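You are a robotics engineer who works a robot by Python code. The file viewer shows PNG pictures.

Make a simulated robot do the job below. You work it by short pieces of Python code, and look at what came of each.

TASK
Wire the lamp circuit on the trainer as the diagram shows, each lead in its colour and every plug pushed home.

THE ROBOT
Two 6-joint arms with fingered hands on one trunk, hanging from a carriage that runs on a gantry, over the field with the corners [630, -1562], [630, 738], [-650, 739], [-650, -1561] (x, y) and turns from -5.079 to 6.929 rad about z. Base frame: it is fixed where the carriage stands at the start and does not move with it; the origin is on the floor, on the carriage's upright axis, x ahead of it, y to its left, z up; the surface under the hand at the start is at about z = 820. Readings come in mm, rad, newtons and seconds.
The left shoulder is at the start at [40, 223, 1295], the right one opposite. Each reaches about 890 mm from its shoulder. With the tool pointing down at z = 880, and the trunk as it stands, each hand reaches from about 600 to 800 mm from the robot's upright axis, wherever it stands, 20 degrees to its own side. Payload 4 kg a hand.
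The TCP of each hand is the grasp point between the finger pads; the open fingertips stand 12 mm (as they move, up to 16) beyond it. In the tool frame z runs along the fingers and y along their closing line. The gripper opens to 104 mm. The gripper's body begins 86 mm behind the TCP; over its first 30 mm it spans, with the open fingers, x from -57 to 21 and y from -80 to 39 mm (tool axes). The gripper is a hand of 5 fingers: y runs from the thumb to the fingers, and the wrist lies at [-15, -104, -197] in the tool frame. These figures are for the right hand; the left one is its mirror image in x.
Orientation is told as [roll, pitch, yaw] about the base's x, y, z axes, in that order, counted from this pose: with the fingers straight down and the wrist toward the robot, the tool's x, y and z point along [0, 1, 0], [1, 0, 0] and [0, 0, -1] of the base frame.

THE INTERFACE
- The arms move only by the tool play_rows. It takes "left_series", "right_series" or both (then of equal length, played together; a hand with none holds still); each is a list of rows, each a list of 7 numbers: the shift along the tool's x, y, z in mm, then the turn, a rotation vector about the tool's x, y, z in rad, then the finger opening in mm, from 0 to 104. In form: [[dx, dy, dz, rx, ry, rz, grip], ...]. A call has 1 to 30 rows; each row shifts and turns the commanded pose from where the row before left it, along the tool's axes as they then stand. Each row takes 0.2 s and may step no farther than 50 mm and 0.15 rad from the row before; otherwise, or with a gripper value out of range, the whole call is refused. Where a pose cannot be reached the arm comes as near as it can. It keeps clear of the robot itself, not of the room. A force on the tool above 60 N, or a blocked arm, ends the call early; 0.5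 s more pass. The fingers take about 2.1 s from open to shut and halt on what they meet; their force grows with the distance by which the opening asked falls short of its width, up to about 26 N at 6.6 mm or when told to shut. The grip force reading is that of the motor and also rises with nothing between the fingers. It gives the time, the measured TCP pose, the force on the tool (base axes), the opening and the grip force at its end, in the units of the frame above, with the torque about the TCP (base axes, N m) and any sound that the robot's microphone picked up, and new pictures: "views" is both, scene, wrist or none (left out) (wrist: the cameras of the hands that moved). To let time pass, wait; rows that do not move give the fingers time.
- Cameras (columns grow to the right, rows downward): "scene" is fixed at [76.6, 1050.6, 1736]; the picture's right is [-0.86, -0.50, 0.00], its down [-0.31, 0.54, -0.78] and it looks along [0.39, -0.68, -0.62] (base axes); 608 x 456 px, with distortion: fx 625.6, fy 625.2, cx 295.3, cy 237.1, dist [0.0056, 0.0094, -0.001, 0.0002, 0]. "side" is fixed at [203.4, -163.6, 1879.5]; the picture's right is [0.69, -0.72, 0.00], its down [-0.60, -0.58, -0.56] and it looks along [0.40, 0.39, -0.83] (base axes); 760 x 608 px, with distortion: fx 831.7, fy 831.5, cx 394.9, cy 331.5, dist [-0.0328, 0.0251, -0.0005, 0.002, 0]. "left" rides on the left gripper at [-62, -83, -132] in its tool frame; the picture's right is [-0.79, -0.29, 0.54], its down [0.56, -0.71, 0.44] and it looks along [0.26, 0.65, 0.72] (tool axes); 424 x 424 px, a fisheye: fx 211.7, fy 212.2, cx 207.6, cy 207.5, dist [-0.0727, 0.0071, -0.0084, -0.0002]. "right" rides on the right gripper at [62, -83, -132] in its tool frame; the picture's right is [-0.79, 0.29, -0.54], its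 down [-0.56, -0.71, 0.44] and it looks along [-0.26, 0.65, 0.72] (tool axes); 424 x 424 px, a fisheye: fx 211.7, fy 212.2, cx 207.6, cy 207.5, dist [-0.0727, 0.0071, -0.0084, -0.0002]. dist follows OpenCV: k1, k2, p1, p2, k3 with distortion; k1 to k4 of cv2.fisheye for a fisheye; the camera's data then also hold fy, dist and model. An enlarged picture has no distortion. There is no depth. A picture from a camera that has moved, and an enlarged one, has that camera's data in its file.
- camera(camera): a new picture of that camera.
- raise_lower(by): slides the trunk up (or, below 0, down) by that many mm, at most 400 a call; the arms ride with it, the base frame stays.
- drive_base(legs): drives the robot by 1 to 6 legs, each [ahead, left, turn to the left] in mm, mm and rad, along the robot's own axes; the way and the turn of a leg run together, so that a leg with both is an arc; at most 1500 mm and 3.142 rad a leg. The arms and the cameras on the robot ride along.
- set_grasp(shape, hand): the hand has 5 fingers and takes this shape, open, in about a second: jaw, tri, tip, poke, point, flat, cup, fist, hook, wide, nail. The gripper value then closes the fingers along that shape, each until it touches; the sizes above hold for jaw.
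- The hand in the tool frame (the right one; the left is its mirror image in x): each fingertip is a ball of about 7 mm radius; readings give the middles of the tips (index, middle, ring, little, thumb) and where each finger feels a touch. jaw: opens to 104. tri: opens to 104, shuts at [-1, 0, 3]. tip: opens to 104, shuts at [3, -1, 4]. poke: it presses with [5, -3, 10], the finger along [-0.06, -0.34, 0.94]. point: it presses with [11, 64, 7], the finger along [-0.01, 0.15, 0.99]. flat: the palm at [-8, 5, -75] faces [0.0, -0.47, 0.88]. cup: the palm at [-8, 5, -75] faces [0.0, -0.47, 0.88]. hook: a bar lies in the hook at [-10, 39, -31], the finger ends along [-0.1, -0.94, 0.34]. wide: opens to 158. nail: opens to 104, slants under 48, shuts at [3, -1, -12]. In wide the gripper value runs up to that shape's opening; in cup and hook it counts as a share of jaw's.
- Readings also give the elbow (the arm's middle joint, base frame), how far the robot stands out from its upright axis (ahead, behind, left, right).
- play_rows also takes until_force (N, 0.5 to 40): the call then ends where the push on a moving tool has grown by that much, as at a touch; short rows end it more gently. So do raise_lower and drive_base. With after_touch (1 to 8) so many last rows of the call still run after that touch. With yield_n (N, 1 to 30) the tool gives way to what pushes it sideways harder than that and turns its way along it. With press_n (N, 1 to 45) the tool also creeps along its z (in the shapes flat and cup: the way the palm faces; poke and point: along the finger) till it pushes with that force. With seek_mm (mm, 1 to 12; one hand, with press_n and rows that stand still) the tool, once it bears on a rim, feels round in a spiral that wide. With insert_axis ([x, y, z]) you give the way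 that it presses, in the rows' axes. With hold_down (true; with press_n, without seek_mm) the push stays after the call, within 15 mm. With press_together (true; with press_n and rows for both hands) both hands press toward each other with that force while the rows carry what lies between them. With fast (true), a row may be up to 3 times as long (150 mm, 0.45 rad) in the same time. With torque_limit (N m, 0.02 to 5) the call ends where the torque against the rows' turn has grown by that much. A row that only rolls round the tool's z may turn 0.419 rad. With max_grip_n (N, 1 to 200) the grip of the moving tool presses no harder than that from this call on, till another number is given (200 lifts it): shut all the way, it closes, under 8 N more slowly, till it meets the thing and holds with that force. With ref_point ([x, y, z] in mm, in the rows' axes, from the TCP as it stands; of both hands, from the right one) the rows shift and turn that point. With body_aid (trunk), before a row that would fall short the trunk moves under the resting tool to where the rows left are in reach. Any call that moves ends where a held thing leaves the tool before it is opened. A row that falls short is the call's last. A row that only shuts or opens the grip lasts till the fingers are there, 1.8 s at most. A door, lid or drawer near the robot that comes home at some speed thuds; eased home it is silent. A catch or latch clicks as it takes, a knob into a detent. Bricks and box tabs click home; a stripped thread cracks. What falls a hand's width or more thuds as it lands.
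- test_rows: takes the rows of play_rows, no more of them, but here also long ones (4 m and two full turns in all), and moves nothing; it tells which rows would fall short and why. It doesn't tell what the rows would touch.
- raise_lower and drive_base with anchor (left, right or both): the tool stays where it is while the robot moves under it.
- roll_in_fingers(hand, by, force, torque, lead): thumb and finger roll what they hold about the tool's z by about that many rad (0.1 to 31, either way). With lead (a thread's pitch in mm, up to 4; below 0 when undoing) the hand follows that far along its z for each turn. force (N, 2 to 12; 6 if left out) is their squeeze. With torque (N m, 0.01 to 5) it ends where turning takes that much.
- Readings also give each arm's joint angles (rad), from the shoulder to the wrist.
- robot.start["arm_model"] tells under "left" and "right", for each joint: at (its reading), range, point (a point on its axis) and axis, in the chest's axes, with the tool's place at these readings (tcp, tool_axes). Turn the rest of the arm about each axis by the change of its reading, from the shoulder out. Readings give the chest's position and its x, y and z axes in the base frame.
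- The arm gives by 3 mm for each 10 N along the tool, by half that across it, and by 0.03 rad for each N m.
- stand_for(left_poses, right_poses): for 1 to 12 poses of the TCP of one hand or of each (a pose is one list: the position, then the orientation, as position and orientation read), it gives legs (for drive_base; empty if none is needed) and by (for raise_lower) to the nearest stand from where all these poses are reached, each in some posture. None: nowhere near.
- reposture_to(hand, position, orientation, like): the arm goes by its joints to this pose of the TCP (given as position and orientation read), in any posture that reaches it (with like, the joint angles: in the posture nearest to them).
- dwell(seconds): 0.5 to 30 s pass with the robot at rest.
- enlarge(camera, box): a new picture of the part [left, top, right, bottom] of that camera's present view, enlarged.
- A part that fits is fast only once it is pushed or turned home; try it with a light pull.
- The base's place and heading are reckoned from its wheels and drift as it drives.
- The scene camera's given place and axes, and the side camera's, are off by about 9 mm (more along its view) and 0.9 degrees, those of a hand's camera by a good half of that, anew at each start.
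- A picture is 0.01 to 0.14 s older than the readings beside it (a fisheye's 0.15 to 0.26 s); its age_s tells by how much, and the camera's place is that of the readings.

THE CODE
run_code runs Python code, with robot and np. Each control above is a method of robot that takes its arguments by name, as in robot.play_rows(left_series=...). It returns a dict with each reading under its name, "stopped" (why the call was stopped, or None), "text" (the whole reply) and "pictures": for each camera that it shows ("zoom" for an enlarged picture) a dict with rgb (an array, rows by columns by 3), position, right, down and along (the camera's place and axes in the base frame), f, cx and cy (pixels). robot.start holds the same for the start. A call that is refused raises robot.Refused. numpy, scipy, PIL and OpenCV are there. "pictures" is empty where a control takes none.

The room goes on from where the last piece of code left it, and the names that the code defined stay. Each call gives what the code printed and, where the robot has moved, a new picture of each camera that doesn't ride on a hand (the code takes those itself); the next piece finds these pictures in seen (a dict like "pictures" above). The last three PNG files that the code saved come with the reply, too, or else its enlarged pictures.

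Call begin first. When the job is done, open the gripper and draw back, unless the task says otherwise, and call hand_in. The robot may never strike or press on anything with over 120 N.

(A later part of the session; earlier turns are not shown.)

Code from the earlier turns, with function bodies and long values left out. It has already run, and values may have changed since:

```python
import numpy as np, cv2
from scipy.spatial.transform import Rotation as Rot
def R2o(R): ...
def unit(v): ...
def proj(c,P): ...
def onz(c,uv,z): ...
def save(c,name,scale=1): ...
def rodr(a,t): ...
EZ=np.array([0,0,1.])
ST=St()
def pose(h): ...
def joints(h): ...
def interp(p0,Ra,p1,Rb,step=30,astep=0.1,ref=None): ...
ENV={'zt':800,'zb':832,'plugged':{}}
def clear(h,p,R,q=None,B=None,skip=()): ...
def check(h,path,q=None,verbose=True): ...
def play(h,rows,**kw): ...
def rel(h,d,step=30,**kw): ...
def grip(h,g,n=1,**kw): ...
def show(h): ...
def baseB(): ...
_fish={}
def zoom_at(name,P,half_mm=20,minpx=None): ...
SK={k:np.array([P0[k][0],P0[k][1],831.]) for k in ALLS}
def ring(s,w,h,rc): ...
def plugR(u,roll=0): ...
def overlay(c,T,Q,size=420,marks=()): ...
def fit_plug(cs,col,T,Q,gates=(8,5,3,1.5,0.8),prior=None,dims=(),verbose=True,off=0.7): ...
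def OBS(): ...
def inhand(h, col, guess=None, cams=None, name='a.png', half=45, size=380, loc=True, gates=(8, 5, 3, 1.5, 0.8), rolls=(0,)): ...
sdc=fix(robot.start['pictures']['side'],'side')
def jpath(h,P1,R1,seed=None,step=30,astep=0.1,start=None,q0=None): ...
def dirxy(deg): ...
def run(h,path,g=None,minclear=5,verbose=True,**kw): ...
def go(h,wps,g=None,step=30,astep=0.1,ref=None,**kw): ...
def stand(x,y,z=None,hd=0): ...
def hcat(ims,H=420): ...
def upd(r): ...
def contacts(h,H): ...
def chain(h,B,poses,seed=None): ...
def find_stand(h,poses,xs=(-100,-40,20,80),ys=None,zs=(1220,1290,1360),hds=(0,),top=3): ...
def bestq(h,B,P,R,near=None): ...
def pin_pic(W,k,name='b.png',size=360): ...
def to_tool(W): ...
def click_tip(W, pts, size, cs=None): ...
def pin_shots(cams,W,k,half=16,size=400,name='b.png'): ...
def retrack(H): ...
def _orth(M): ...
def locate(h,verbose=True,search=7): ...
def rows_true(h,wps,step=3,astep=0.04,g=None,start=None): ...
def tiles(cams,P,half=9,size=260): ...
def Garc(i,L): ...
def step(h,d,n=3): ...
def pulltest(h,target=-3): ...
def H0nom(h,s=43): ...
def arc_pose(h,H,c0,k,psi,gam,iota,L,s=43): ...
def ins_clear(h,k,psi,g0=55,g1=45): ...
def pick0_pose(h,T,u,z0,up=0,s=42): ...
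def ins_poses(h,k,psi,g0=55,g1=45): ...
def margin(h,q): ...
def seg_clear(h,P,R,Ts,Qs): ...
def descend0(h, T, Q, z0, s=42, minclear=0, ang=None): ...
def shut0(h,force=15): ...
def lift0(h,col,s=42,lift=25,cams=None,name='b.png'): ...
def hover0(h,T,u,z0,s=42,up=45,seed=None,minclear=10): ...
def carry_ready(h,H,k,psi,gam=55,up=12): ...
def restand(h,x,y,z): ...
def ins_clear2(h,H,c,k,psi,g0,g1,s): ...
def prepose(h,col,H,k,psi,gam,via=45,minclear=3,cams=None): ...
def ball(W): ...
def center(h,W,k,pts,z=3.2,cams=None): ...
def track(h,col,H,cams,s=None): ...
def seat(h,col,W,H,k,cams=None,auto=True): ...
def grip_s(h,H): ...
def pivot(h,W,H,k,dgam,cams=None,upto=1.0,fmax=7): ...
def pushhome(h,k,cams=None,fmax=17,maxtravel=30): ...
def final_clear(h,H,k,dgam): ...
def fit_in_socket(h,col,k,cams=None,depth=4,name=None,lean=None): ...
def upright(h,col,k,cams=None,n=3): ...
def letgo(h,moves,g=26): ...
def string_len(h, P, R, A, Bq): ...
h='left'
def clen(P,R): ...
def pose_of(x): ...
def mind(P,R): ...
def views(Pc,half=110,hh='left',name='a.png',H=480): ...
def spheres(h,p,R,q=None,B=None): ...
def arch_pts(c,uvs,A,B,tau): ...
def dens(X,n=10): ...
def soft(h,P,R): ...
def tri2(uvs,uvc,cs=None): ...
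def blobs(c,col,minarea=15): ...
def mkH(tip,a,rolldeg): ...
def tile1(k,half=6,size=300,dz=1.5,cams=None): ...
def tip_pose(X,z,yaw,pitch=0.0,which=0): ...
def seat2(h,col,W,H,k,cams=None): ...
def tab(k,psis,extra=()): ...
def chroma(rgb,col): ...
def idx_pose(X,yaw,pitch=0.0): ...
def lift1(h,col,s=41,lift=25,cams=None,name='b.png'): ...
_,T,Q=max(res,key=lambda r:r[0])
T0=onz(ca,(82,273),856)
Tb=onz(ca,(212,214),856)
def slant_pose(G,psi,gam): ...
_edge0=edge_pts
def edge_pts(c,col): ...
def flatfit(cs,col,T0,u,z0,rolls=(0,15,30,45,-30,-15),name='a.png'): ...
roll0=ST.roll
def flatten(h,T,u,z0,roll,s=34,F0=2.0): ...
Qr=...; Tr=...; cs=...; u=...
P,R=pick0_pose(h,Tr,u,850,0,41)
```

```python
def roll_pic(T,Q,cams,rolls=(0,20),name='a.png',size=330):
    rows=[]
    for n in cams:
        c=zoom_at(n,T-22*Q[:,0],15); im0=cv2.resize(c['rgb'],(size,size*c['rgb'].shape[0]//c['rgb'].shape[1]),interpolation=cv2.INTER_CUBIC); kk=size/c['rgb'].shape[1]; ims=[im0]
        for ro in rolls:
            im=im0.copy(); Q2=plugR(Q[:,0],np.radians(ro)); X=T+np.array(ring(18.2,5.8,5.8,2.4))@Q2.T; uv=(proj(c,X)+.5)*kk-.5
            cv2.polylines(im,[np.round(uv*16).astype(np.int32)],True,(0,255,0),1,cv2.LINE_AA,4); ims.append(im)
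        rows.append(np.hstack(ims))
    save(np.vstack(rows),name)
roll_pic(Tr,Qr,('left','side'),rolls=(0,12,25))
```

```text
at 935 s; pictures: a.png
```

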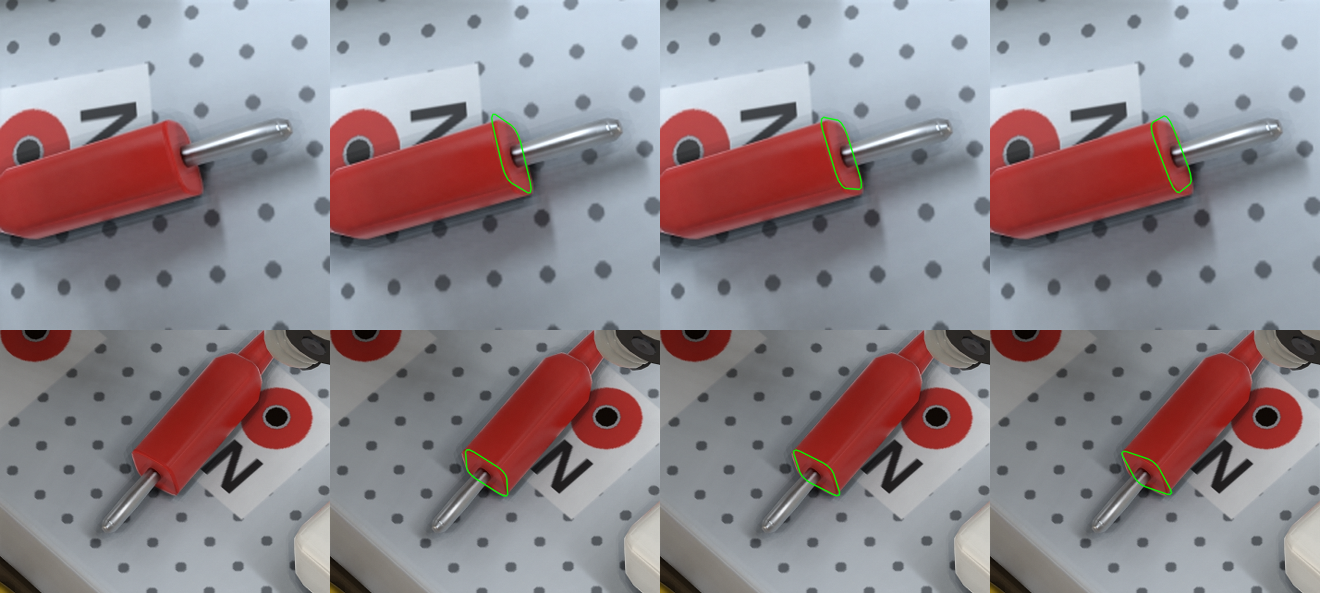

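```python
grip(h,23,2); Tr2=Tr+[0,0.5,-1.2]
descend0(h,Tr2,plugR(u),850,41); shut0(h,15); W,H=lift1(h,'red',cams=(h,'side'),lift=20)
```

```text
check: fails 0 margin 0.26 jump 0.02 clear (3.3, 'board', 'h0') q [ 0.93  0.41  0.84  0.9  -1.65 -1.32]
  down 0 tcp z 13.5 Fz 0.4 touch [None, None, None, None, [-4.2, -23.1, 13.4]]
  shut: gf 15.3 w 6.4 [-6.4, 8.5, 4.1] [4.8, -9.7, 1.9]
left [610.1, 301.8, 882.2] [0.011, -0.015, -1.136] F [-0.37, 0.21, -0.61] w 6.4 gf 15.2 tips [-6.4, 8.5, 4.1] [4.8, -9.7, 1.9] [('left_touch', [[-3.5, 5.4, 4.6], None, None, None, [0.5, -5.3, 2.5]])]
locate n 3 cost 0.8 cam err [ 0.3 -0.2 -0.4] tcp err [-0.4  0.  -0.5]
fit tip [568.2 308.3 874.7] axis [-0.989  0.15  -0.018] n [67, 170] rms [0.34, 0.25] off [-0.   0.1  0.   0.1] 
in tool: tip [-35.  -23.4   6.3] axis [-0.835 -0.551  0.   ] grip at s=41.1 off axis 3.3 world tip [568.2 308.3 874.7] [-0.989  0.15  -0.018]
plug frame:  index c[-41.4  10.1   4.6] t[-42.1   6.1   3.2] thumb c[-40.7 -11.2   2. ] t[-39.6  -5.2   2.7] gf 15.2
at 943 s; pictures: scene, side, b.png
```

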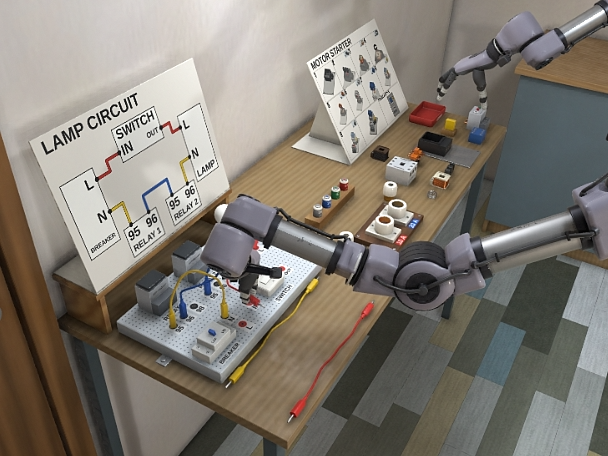

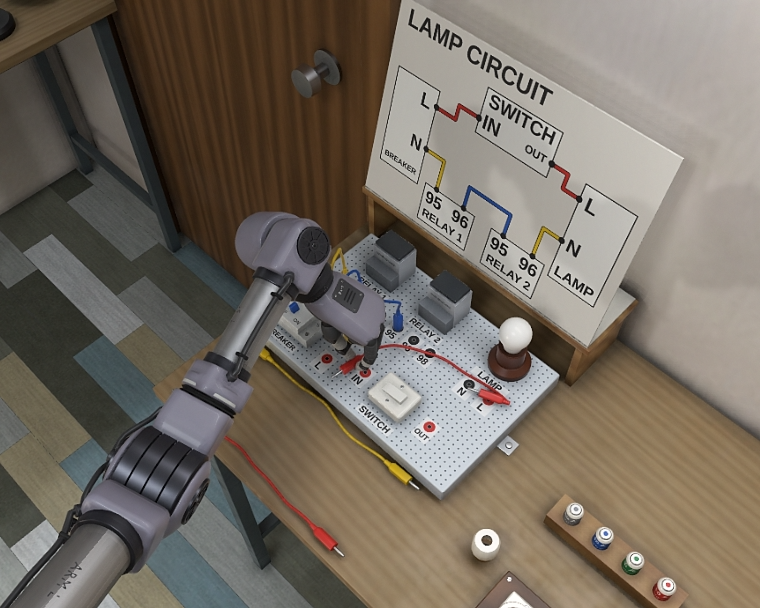

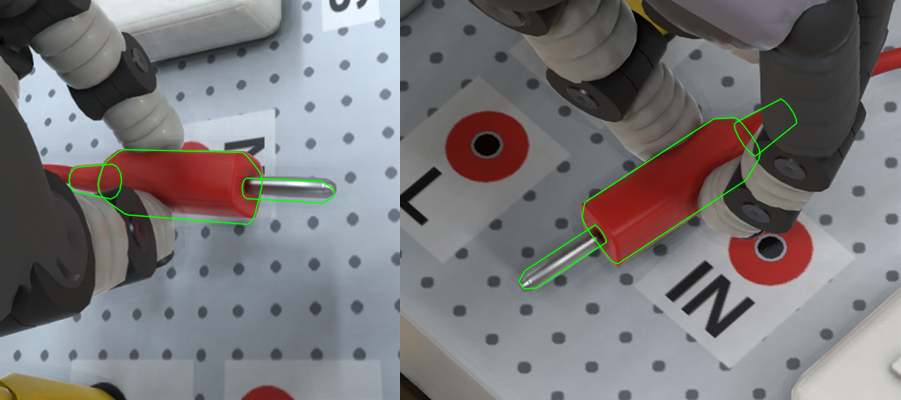

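```python
k='BL'; ST.cur=SK[k]
PB,RB=carry_ready(h,H,k,-78,40,9); P1,R1=carry_ready(h,H,k,-78,56,6); print(np.round(R2o(R1),2),clear(h,P1,R1)[:3],soft(h,P1,R1))
wps=[(np.array([600,318,902.]),RB),(P1+[-4,-6,10],R1),(P1,R1)]
rows,path=rows_true(h,wps,step=6,astep=0.07); f=check(h,path); assert f[0]==0 and f[3][0]>3
play(h,rows); upd(robot.dwell(seconds=0.5)); show(h)
W,H=inhand(h,'red',H,name='b.png',cams=(h,'scene','side'),size=400,gates=(2.5,1.5,0.8),half=40); contacts(h,H); print(ball(W)-SK[k])
pin_shots((h,'scene'),W,k,half=12,name='a.png')
```

```text
[ 0.87 -0.53 -1.08] [(6.6, 'plugBN', 'h0'), (16.8, 'breakerb', 'h8'), (23.3, 'breaker', 'h9')] (12.8, 'y2', 'h0')
check: fails 0 margin 0.36 jump 0.15 clear (6.6, 'plugBN', 'h0') q [ 0.2   0.77  1.53  1.74 -0.54 -1.7 ]
left [612.5, 351.3, 893.5] [0.869, -0.524, -1.078] F [0.17, -0.1, 0.07] w 6.4 gf 14.8 tips [-6.4, 8.5, 4.1] [4.0, -8.7, 1.7] [('left_touch', [[-4.1, 6.6, 3.9], None, None, None, [0.9, -5.4, 1.9]])]
locate n 2 cost 0.4 cam err [-0.3  0.8 -0.2] tcp err [0.  0.5 0.6]
fit tip [596.5 349.  854.4] axis [-0.48  -0.073 -0.874] n [87, 62, 45] rms [0.25, 0.38, 0.34] off [-0.2 -0.2 -0.1  0.3  0.1  0.1] 
in tool: tip [-34.4 -24.2   8.8] axis [-0.812 -0.577  0.088] grip at s=41.4 off axis 2.3 world tip [596.5 349.  854.4] [-0.48  -0.073 -0.874]
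plug frame:  index c[-42.   10.5  -0.9] t[-42.8   7.7  -0.3] thumb c[-40.7  -8.8   5.2] t[-40.1  -4.4   4.2] gf 14.8
[3.419 1.787 6.075]
at 947 s; pictures: scene, side, b.png, a.png
```

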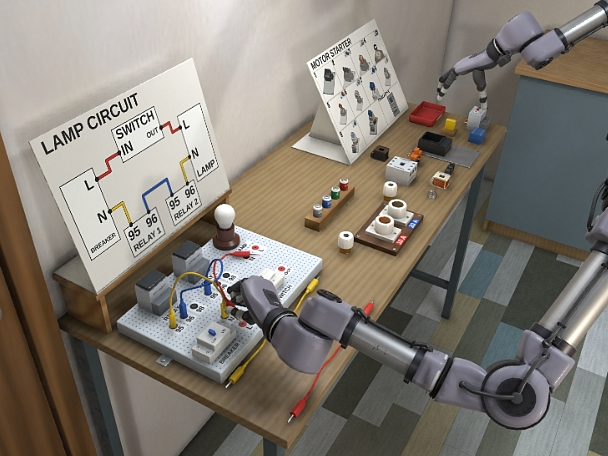

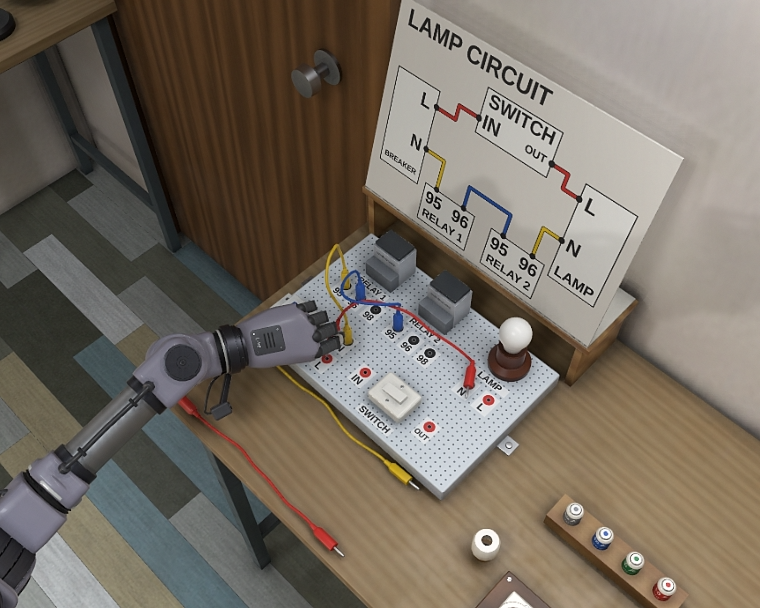

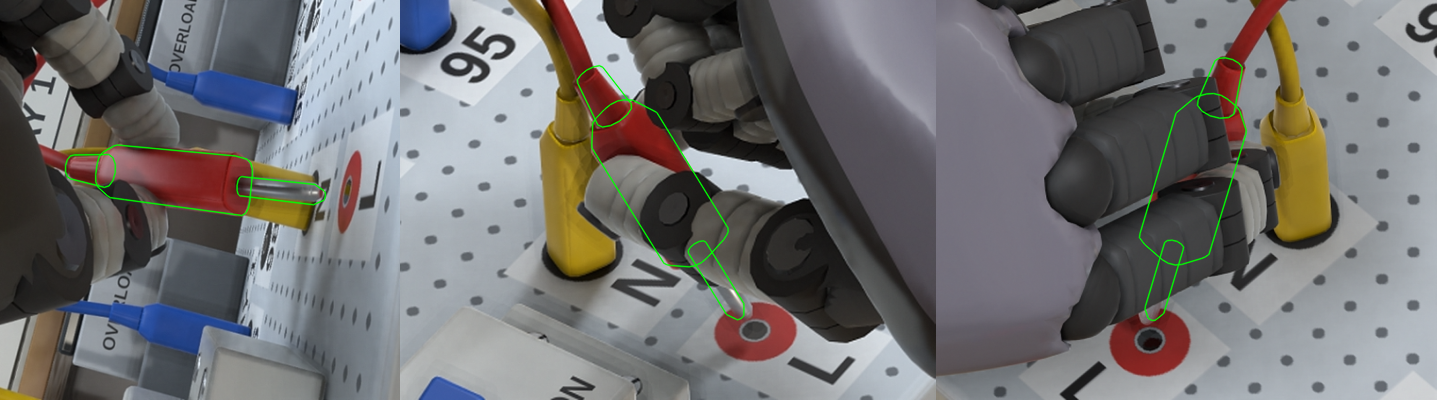

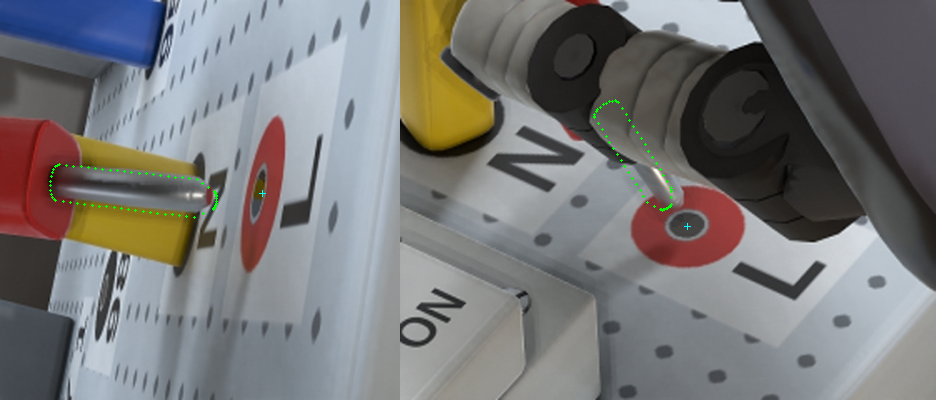

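```python
def nudge(W,offs,size=400):
    cs=ST.pin_cs; uvs=[proj(c,W[0])+np.array(o)*c['rgb'].shape[0]/size for c,o in zip(cs,offs)]
    X=tri2(uvs[0],uvs[1],cs); G=W[0]-41*W[1][:,0]; a=unit(X-G); w=np.cross(W[1][:,0],a); print('tip moved',np.round(X-W[0],1))
    return X,Rot.from_rotvec(w).as_matrix()@W[1]
W=nudge(W,[(-5,-1.5),(9,-4)]); H=to_tool(W); print(ball(W)-SK[k])
W,H=seat2(h,'red',W,H,k)
```

```text
tip moved [-1.4 -0.1  1. ]
[2.133 1.664 7.022]
[[-0.3, 0.0, -0.0], [-0.1, -0.3, -0.0], [-0.2, -0.2, -0.0], [0.4, 0.0, 0.2], [0.0, 0.5, 0.5], [0.8, -0.2, 1.6]]
probe [-1.4  0.3  2.8]
locate n 1 cost 0.7 cam err [0.4 0.8 0.8] tcp err [0.3 0.8 0.7]
fit tip [593.4 347.6 847. ] axis [-0.474 -0.065 -0.878] n [85, 64, 40] rms [0.24, 0.42, 0.33] off [-0.1 -0.1 -0.   0.2  0.1 -0. ] 
in tool: tip [-33.8 -24.1   8.9] axis [-0.805 -0.585  0.095] grip at s=40.9 off axis 2.1 world tip [593.4 347.6 847. ] [-0.474 -0.065 -0.878]
plug frame:  index c[-41.6  10.3  -0.9] t[-42.2   6.8  -0.6] thumb c[-40.1  -9.2   4.9] t[-39.7  -3.5   3.8] gf 15.6
ball-socket [ 0.3  0.4 -1.4]
at 954 s; pictures: scene, side, b.png, a.png
```

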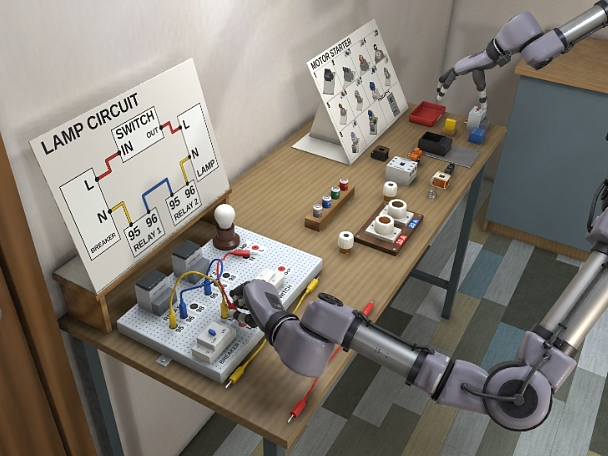

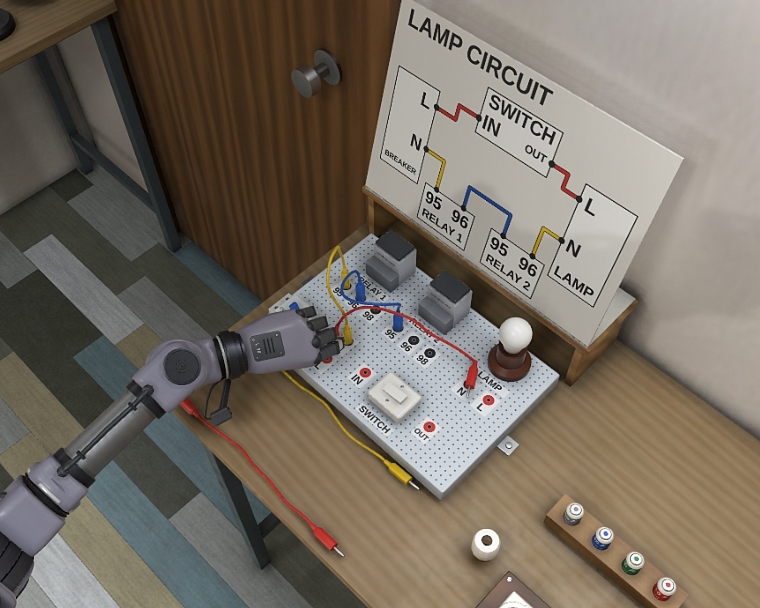

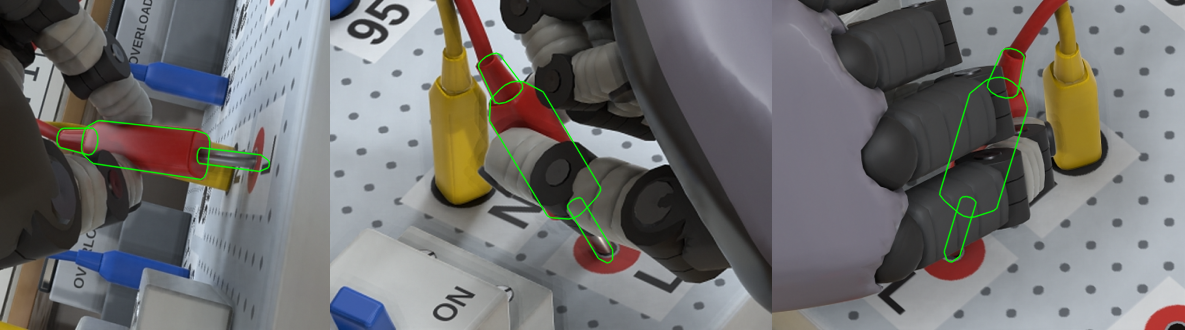

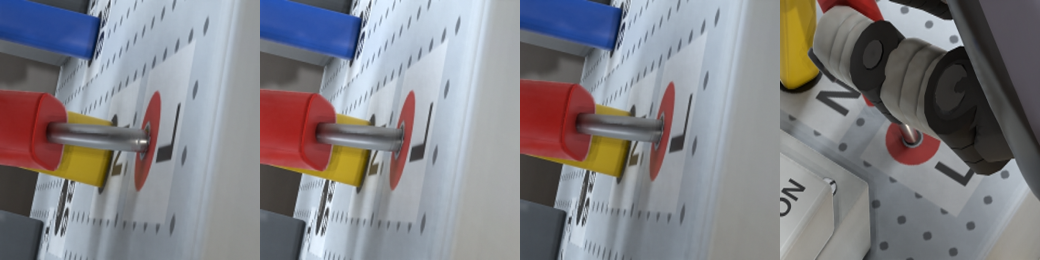

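```python
for dg in (-28,-20,-14,-8,0,8): print(dg,final_clear(h,H,k,dg))
print(np.round(spheres(h,*ST.true)[28][0]))
```

```text
-28 (False, array([ 0.17,  0.72,  1.14,  2.82, -0.82, -3.  ]), [(-24.6, 'table', 'w4'), (1.8, 'board', 'h9'), (17.9, 'breakerb', 'h8')])
-20 (True, array([ 0.13,  0.77,  1.29,  2.69, -0.65, -2.82]), [(-19.0, 'table', 'h28'), (6.9, 'board', 'h9'), (18.6, 'breakerb', 'h8')])
-14 (True, array([ 0.11,  0.79,  1.4 ,  2.51, -0.54, -2.57]), [(-12.4, 'table', 'h28'), (9.3, 'board', 'h8'), (19.0, 'breakerb', 'h8')])
-8 (True, array([ 0.1 ,  0.81,  1.49,  2.23, -0.47, -2.23]), [(4.6, 'table', 'h28'), (11.2, 'board', 'h7'), (19.2, 'breakerb', 'h8')])
0 (True, array([ 0.1 ,  0.79,  1.58,  1.8 , -0.48, -1.75]), [(11.8, 'board', 'h7'), (19.1, 'breakerb', 'h8'), (27.8, 'table', 'h28')])
8 (True, array([ 0.15,  0.77,  1.6 ,  1.53, -0.59, -1.43]), [(12.5, 'board', 'h7'), (19.0, 'breakerb', 'h8'), (27.9, 'plugBN', 'h0')])
[442. 363. 878.]
at 954 s; pictures: none, as the robot has not moved
```

```python
def pivot2(h,H,k,sched,fmax=7,cams=None):
    cams=cams or (h,'scene'); pt,Rt=ST.true; s=grip_s(h,H); f=np.array(ST.r[h+'_fingertips']); Gt=H[0]-s*H[1][:,0]; G0=pt+Rt@Gt; v=G0-SK[k]; L=np.linalg.norm(v); i0=np.degrees(np.arcsin(v[2]/L)); bk=-unit([v[0],v[1],0])
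    ax=unit(np.cross(bk,EZ)); print('start incl %.0f L %.1f s %.1f'%(i0,L,s)); cur=(pt,Rt); extra=0; dd=lambda i:np.interp(i,[50,63,71,77,83,90],[0.4,1.4,2.0,2.7,3.7,5.0]); d0=min(dd(i0)-0.7,0.7); plan=[]
    for inc,dg in sched:
        i=np.radians(inc); R=rodr(ax,np.radians(dg))@Rt; plan.append((SK[k]+(L-dd(inc))*(-np.cos(i)*bk+np.sin(i)*EZ)-R@Gt,R))
    c=check(h,plan); assert c[0]==0 and c[3][0]>3
    for inc,dg in sched:
        if inc<i0+1: continue
        i=np.radians(inc); dl=dd(inc)-d0+extra; R=rodr(ax,np.radians(dg))@Rt; P=SK[k]+(L-dl)*(-np.cos(i)*bk+np.sin(i)*EZ)-R@Gt
        rows,_=rows_true(h,[(P,R)],step=1.8,astep=0.03,start=cur); play(h,rows+[[0,0,0,0,0,0,0]]*3); cur=(P,R); F=np.array(ST.r[h+'_mean force'])
        print('  incl %.0f'%inc,F,ST.r[h+'_finger_force'],ST.r[h+'_grip_width'])
        if F[2]>4: extra-=0.7
        if F[2]<1.5: extra+=0.7
        if np.linalg.norm(F)>fmax: print('force high'); break
pivot2(h,H,k,[(66,-5),(72,-11),(77,-14),(82,-13),(86,-10),(90,-6)]); show(h)
T,Q=fit_in_socket(h,'red',k,cams=(h,'scene'),depth=5,name='a.png'); contacts(h,to_tool((T,Q)))
```

```text
start incl 60 L 37.8 s 40.9
check: fails 0 margin 0.41 jump 0.36 clear (-0.0, 'table', 'h28') q [ 0.09  0.82  1.56  2.08 -0.44 -2.04]
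Traceback (most recent call last):
  File "code181", line 15, in <module>
    pivot2(h,H,k,[(66,-5),(72,-11),(77,-14),(82,-13),(86,-10),(90,-6)]); show(h)
    ~~~~~~^^^^^^^^^^^^^^^^^^^^^^^^^^^^^^^^^^^^^^^^^^^^^^^^^^^^^^^^^^^^^
  File "code181", line 6, in pivot2
    c=check(h,plan); assert c[0]==0 and c[3][0]>3
                            ^^^^^^^^^^^^^^^^^^^^^
AssertionError
at 954 s; pictures: none, as the robot has not moved
```

```python
pivot2(h,H,k,[(66,-4),(72,-8),(77,-10),(82,-9),(86,-7),(90,-3)]); show(h)
T,Q=fit_in_socket(h,'red',k,cams=(h,'scene'),depth=5,name='a.png'); contacts(h,to_tool((T,Q)))
```

```text
start incl 60 L 37.8 s 40.9
check: fails 0 margin 0.60 jump 0.24 clear (11.3, 'table', 'h28') q [ 0.09  0.82  1.59  1.92 -0.45 -1.86]
  incl 66 [1.5  0.07 3.66] 14.9 6.1
  incl 72 [-0.27  0.8   3.32] 14.7 5.3
  incl 77 [1.33 0.63 6.64] 15.1 5.1
  incl 82 [1.39 0.07 4.5 ] 15.3 5.1
  incl 86 [1.44 0.3  2.75] 15.4 5.1
  incl 90 [1.56 0.57 2.73] 14.9 5.1
left [591.9, 347.2, 886.8] [0.929, -0.536, -1.108] F [1.56, 0.57, 2.73] w 5.1 gf 14.9 tips [-6.4, 8.5, 4.1] [4.1, -8.8, 1.9] [('left_touch', [[-3.6, 6.1, 3.9], None, None, None, [1.3, -4.8, 3.0]])]
  in socket: depth 6.5 lean deg [0.9 0.8] score 129
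plug frame:  index c[-41.1  10.4   2. ] t[-41.9   6.8   1.8] thumb c[-40.8  -9.8   5.1] t[-40.3  -4.9   4.1] gf 14.9
at 962 s; pictures: scene, side, a.png
```

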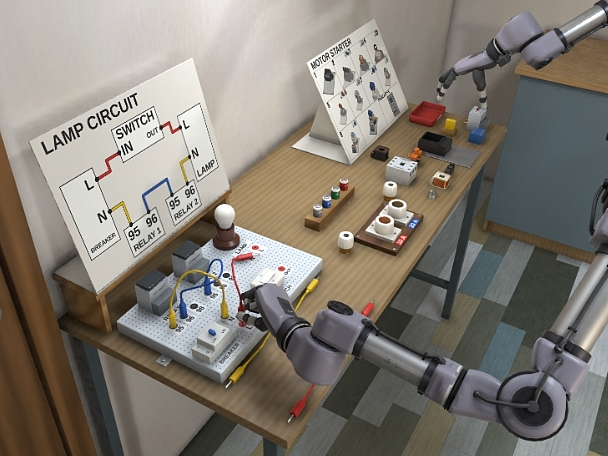

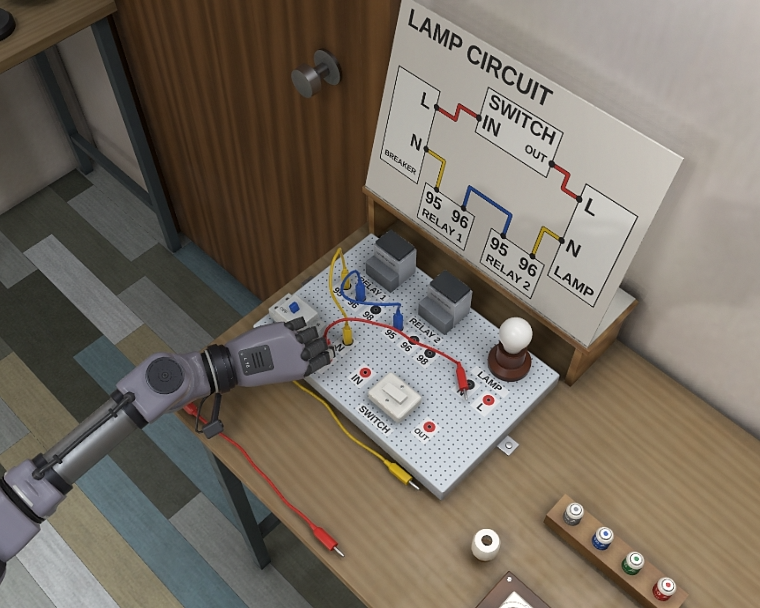

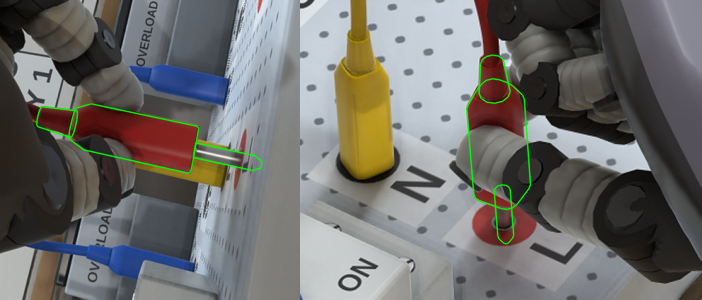

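```python
pt,Rt=ST.true; print(clear(h,pt+[0,0,-22],Rt,joints(h),baseB())[:3],np.round(spheres(h,pt,Rt)[28][0]))
assert clear(h,pt+[0,0,-22],Rt)[0][0]>1
snap=pushhome(h,k,maxtravel=23); show(h)
if snap: pulltest(h)
```

```text
[(1.3, 'board', 'h7'), (8.5, 'table', 'h28'), (19.7, 'breakerb', 'h8')] [423. 361. 869.]
heard snap
snap True travel 16.2 [[-0.4, -1.1, 5.8], [-1.3, -0.2, 7.7], [-0.8, -0.7, 9.1], [-1.0, -0.3, 10.8], [-1.5, 0.4, 12.1], [-0.7, 0.0, 11.1]] gf 14.7
left [591.6, 348.2, 873.7] [0.934, -0.54, -1.111] F [-0.69, 0.04, 11.1] w 6.4 gf 14.7 tips [-5.6, 9.3, 4.8] [4.0, -9.5, 0.8] [('left_touch', [[-3.9, 5.7, 3.5], None, None, None, [1.1, -5.1, 2.3]])]
pull [ 1.41  0.1  -3.98]
at 974 s; pictures: scene, side, a.png
```

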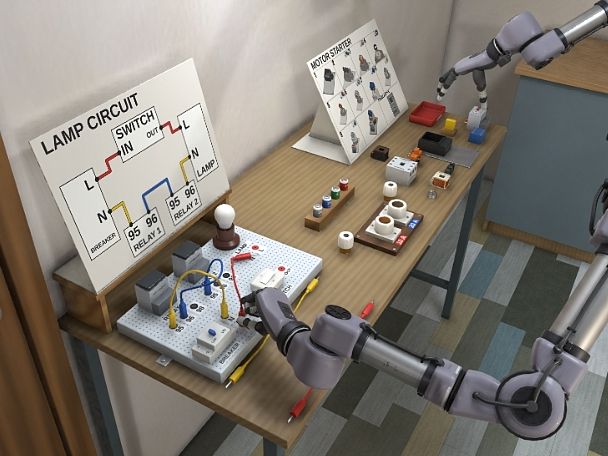

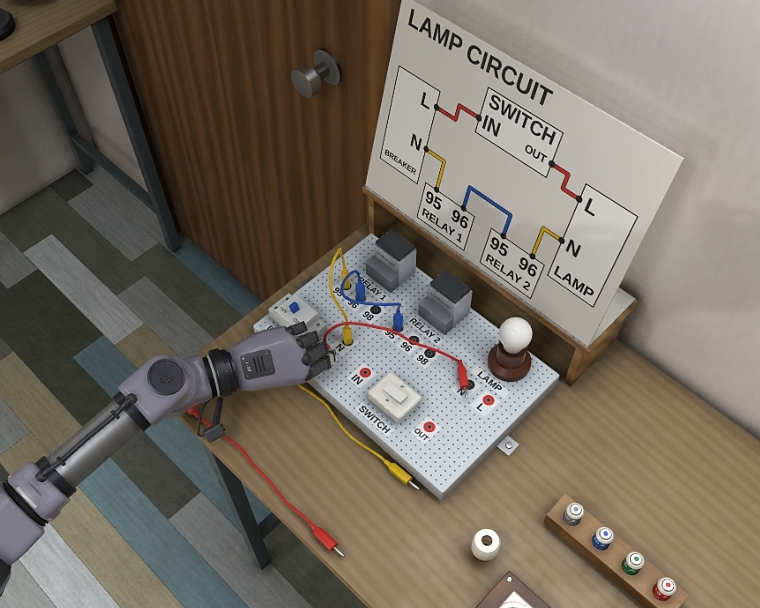

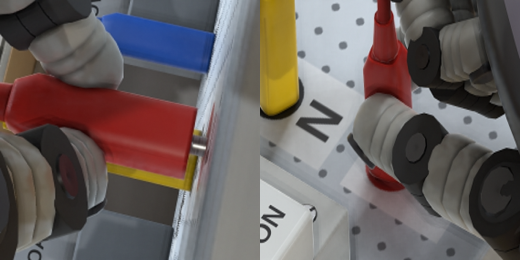

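```python
pics=tile1(k,10,330,6); F=np.array(ST.r['left_mean force']); print(F,pose(h)[0])
for i in range(12):
    F=step(h,[np.clip(0.4*F[0],-.8,.8),np.clip(0.4*F[1],-.8,.8),-1.5 if F[2]<9 else -0.8],2); print(np.round(F,1),end=' ')
    if F[2]>14.5: break
upd(robot.dwell(seconds=0.5)); show(h); pics+=tile1(k,10,330,6); save(np.hstack(pics),'a.png'); print(clear(h,*pose(h))[:3])
```

```text
[ 0.19  0.33 -2.25] [590.  347.  876.6]
[-0.2  0.4  0.9] [ 0.4 -0.4  3.8] [-0.4 -0.8  6.2] [-0.4 -0.5  8.4] [-0.5  0.4  8.8] [-1.8  0.2 11.9] [-0.7 -0.4 12.6] [-0.4  0.2 13.1] [-1.3 -0.2 14. ] [-0.7  1.  15.4] left [590.8, 347.0, 871.0] [0.936, -0.541, -1.113] F [-0.57, 1.33, 15.9] w 5.3 gf 14.9 tips [-6.3, 10.3, 4.3] [5.3, -7.3, 2.0] [('left_touch', [[-4.1, 5.9, 3.4], None, None, None, [1.5, -4.1, 2.1]])]
[(7.4, 'board', 'h7'), (13.6, 'table', 'h28'), (18.9, 'breakerb', 'h8')]
at 982 s; pictures: scene, side, a.png
```

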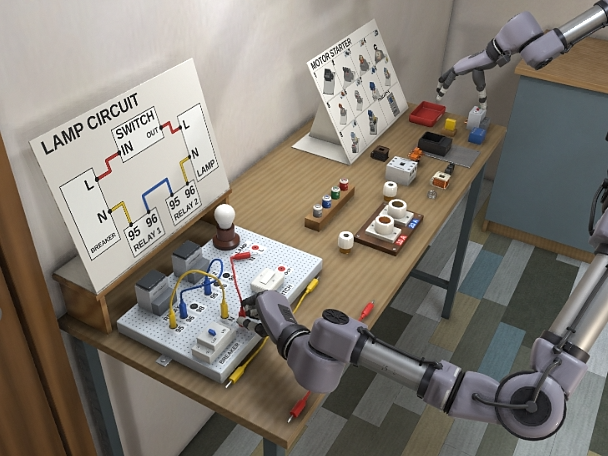

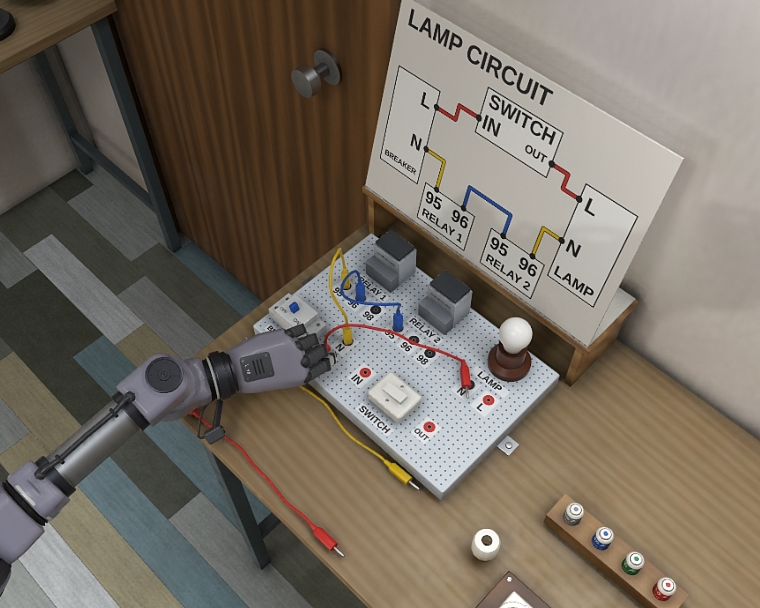

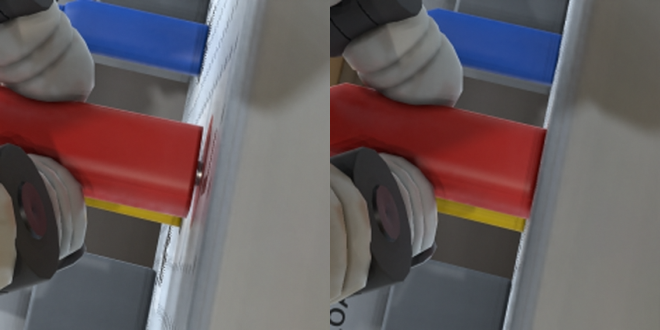

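```python
F=np.array(ST.r['left_mean force'])
for i in range(8):
    F=step(h,[0,0,1.5 if F[2]>5 else 0.8],2)
    if F[2]<2.5: break
print(F); ST.allow_loss=True; grip(h,24,3); ST.allow_loss=False
rel(h,[-14,-2,10],step=4,until_force=3); upd(robot.dwell(seconds=0.5)); ENV['plugged']['BL']=SK['BL']; locate(h); print(_fish[h]['position'])
def gaps(keys,cam_=None,half=9,size=300,name='a.png'):
    ims=[]
    for k_ in keys:
        c=zoom_at(cam_ or h,SK[k_]+[0,0,3],half,minpx=16)
        if c is not None: ims.append(c['rgb'])
    save(hcat(ims,size),name)
gaps(['BL','BN','R1_95','R1_96','R2_95'])
```

```text
[3.59 1.28 2.34]
locate n 0 cost 0.0 cam err [0. 0. 0.] tcp err [-1.7  0.9  0.4]
[407.  358.7 866.2]
at 991 s; pictures: scene, side, a.png
```

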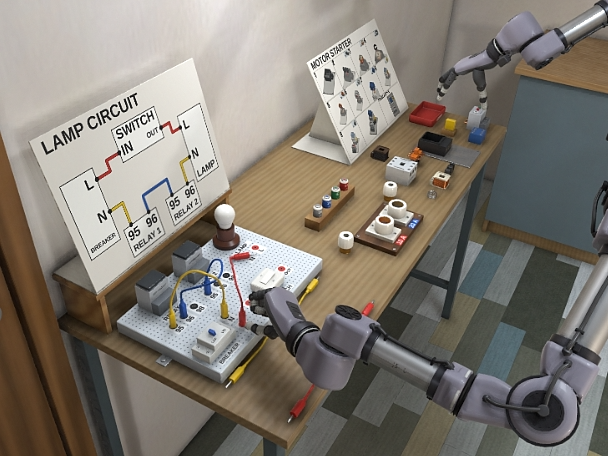

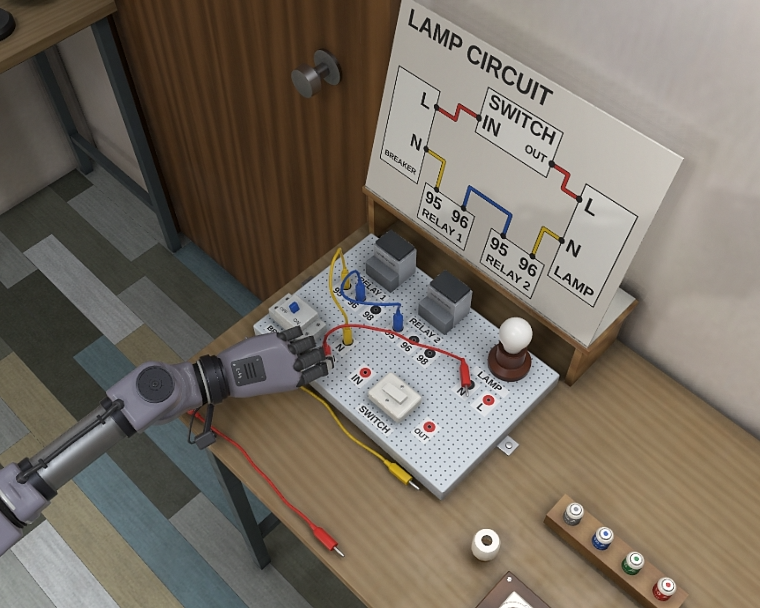

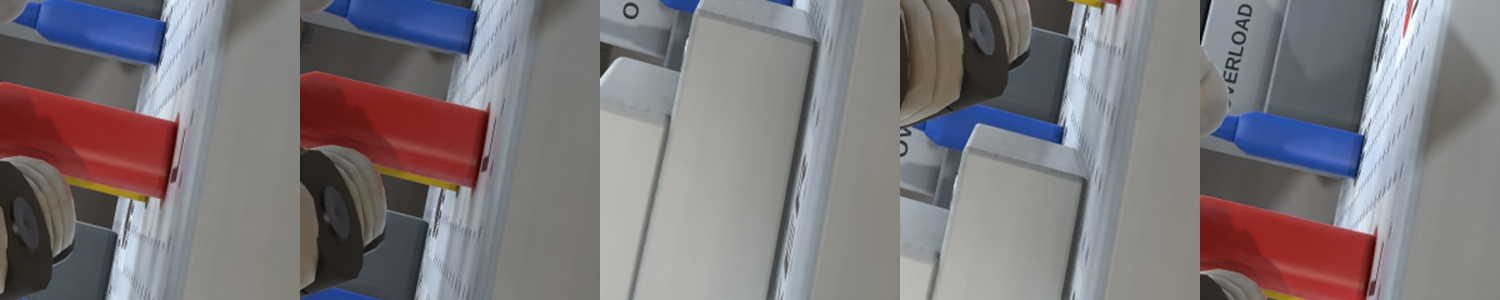

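```python
P,R=pose(h); go(h,[(P+[-25,-2,25],R),(P+[-40,-5,130],R)],step=12,until_force=4); upd(robot.dwell(seconds=0.5))
cs=[zoom_at(n,np.array([705,205,856.]),52) for n in ('side','scene')]
T0=onz(sdc,(466,391),856); Tb=onz(sdc,(462,360),856); print(T0,Tb)
Tr,Qr=flatfit(cs,'red',T0,unit(T0-Tb),850,name='a.png'); u=unit(Qr[:,0]*[1,1,0]); roll_pic(Tr,Qr,('side','scene'),rolls=(0,ST.roll),name='b.png')
ST.grip[h]=26
P,R=pick0_pose(h,Tr,u,850,0,41); print(np.round(P),np.round(R2o(R),2),clear(h,P,R)[:4]); ST.grip[h]=24
r2=find_stand(h,[(P,R),(P+[0,0,70],R)]+ins_poses(h,'IN',-20),xs=(0,40,80,120),ys=[-340,-280,-220,-160],zs=(1200,1250,1300))
```

```text
check: fails 3 margin 0.00 jump 0.25 clear (11.1, 'plugBL', 'h0') q [-0.18  1.51  1.79  2.86 -0.2  -2.66]
Traceback (most recent call last):
  File "code186", line 1, in <module>
    P,R=pose(h); go(h,[(P+[-25,-2,25],R),(P+[-40,-5,130],R)],step=12,until_force=4); upd(robot.dwell(seconds=0.5))
                 ~~^^^^^^^^^^^^^^^^^^^^^^^^^^^^^^^^^^^^^^^^^^^^^^^^^^^^^^^^^^^^^^^^
RuntimeError: path refused by own check 3 0.24800547635609194 (11.1, 'plugBL', 'h0')
at 991 s; pictures: none, as the robot has not moved
```

```python
P,R=pose(h); go(h,[(P+[-18,-2,20],R)],step=7,until_force=4); upd(robot.raise_lower(by=70,until_force=5)); upd(robot.dwell(seconds=0.5))
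cs=[zoom_at(n,np.array([705,205,856.]),52) for n in ('side','scene')]
T0=onz(sdc,(466,391),856); Tb=onz(sdc,(462,360),856); print(T0,Tb)
Tr,Qr=flatfit(cs,'red',T0,unit(T0-Tb),850,name='a.png'); u=unit(Qr[:,0]*[1,1,0]); roll_pic(Tr,Qr,('side','scene'),rolls=(0,ST.roll),name='b.png')
ST.grip[h]=26
P,R=pick0_pose(h,Tr,u,850,0,41); print(np.round(P),np.round(R2o(R),2),clear(h,P,R)[:4]); ST.grip[h]=24
r2=find_stand(h,[(P,R),(P+[0,0,70],R)]+ins_poses(h,'IN',-20),xs=(0,40,80,120),ys=[-340,-280,-220,-160],zs=(1200,1250,1300))
```

```text
check: fails 0 margin 0.77 jump 0.03 clear (8.2, 'plugBL', 'h0') q [-0.06  0.96  1.74  2.04 -0.31 -1.86]
[690.695 165.776 856.   ] [725.059 203.566 856.   ]
flat tip [684.3 158.5 857.4] dir -132.9 pitch 0.1 roll -25 scores [(8, 141), (8, 141), (8, 142), (36, 179), (-25, 187), (8, 141)]
[715. 190. 863.] [ 0.01 -0.01 -0.46] [(-2.1, 'lamp', 'h3'), (-0.3, 'lampbase', 'h1'), (3.0, 'board', 'h0'), (23.2, 'relay2', 'h21')]
now -0.02 [(0.48, (40, -220, 0, 1200)), (0.48, (120, -220, 0, 1250)), (0.46, (80, -280, 0, 1200))]
at 998 s; pictures: scene, side, a.png, b.png
```

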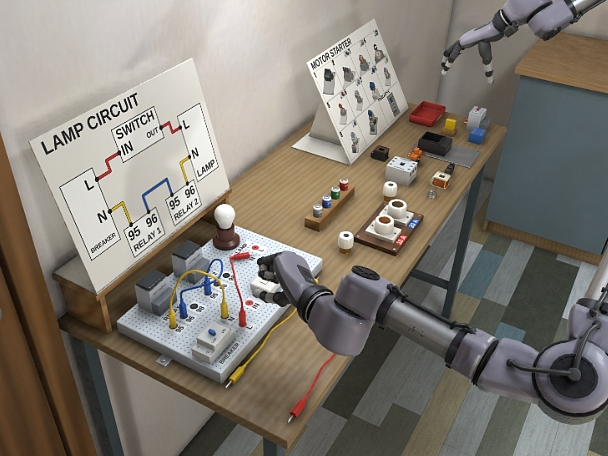

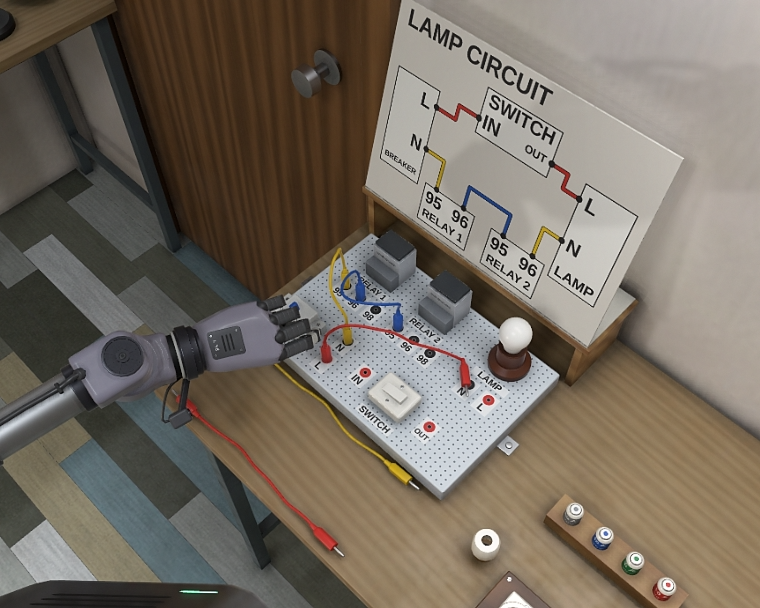

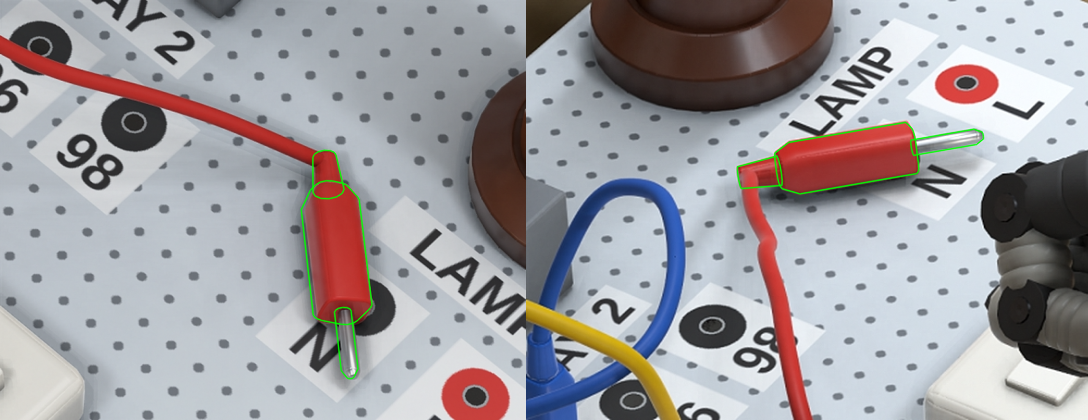

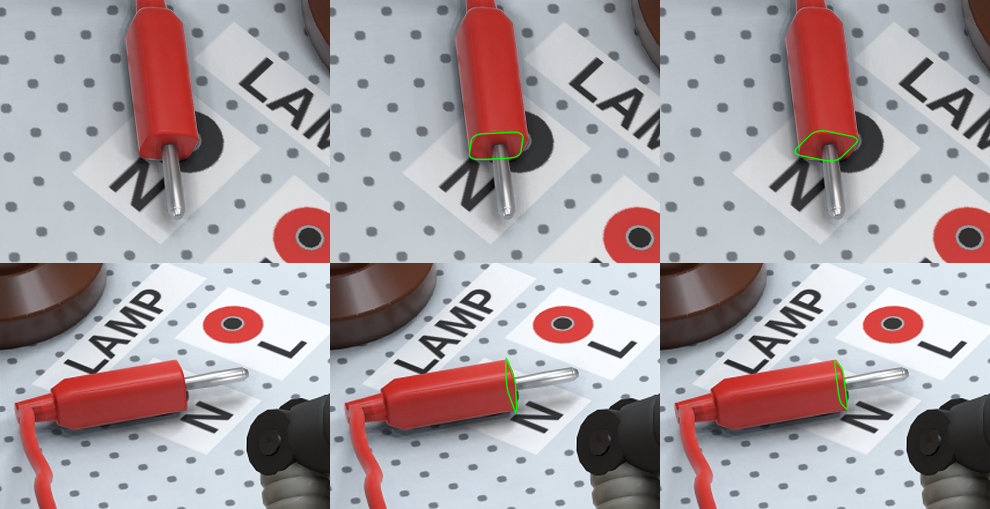

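```python
_OBS0=OBS
def OBS():
    o=[x for x in _OBS0() if x[0] not in('lamp','lampbase')]
    for a,b in ((23,9),(9,23),(17,17)): o.append(('lamp',(771-a,154-b,850),(771+a,154+b,955)))
    for a,b in ((32,13),(13,32),(24,24)): o.append(('lampbase',(771-a,154-b,850),(771+a,154+b,866)))
    return o
def vdrag(h,T,u,z0,G1,dir1,s=33,gam=25,seed=None,dry=False):
    psi0=np.degrees(np.arctan2(u[1],u[0]))+90; G0=np.array([T[0],T[1],z0+20.5])-s*u; ST.grip[h],g0=6,ST.grip[h]
    wpa=[slant_pose(G0+[0,0,35],psi0,gam),slant_pose(G0+[0,0,10],psi0,gam),slant_pose(G0,psi0,gam)]
    for P,R in (slant_pose(G0-[0,0,6],psi0,gam),slant_pose([G1[0],G1[1],z0+14],dir1+90,gam)): print(np.round(P),clear(h,P,R)[:3],'q %.2f'%chain(h,baseB(),[(P,R)])[0])
    ST.grip[h]=g0
    if dry: return
    grip(h,6,2); path=jpath(h,wpa[0][0]+[0,0,60],wpa[0][1],seed if seed is not None else bestq(h,baseB(),wpa[0][0]+[0,0,60],wpa[0][1],joints(h))[1]); path+=interp(*path[-1],*wpa[0],14)
    print('soft',min(soft(h,*x) for x in path)); run(h,path,minclear=4); upd(robot.dwell(seconds=0.5)); locate(h)
    rows,path=rows_true(h,wpa[1:],step=6,astep=0.05); f=check(h,path); assert f[0]==0 and f[3][0]>2; play(h,rows); z=G0[2]
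    for i in range(9):
        F=step(h,[0,0,-1.0],2); z-=1
        if F[2]>1.3: break
    print(i,F,ST.r[h+'_touch']); ST.allow_loss=True
    rows,path=rows_true(h,[slant_pose([G1[0],G1[1],z-0.3],dir1+90,gam)],step=3,astep=0.04,start=slant_pose([G0[0],G0[1],z],psi0,gam)); f=check(h,path); assert f[0]==0 and f[3][0]>1
    play(h,rows,until_force=6); show(h); rel(h,[0,0,10],step=4); rel(h,[0,0,30],step=10); grip(h,26,2); ST.allow_loss=False
upd(robot.raise_lower(by=40)); P,R=pose(h); print(P)
stand(90,-260,1330); print(pose(h)[0])
vdrag(h,Tr,u,850,(684,152),-100,dry=True)
```

```text
[ 556.   341.2 1012.2]
stand [  90.2   -257.7      0.004 1328.6  ]
[ 664.4  186.8 1013.1]
[707. 183. 868.] [(6.5, 'board', 'h7'), (14.4, 'lampbase', 'h1'), (18.3, 'lamp', 'h3')] q 0.53
[684. 153. 868.] [(6.0, 'board', 'h7'), (28.8, 'lamp', 'h3'), (28.8, 'lampbase', 'h2')] q 0.27
at 1001 s; pictures: scene, side
```

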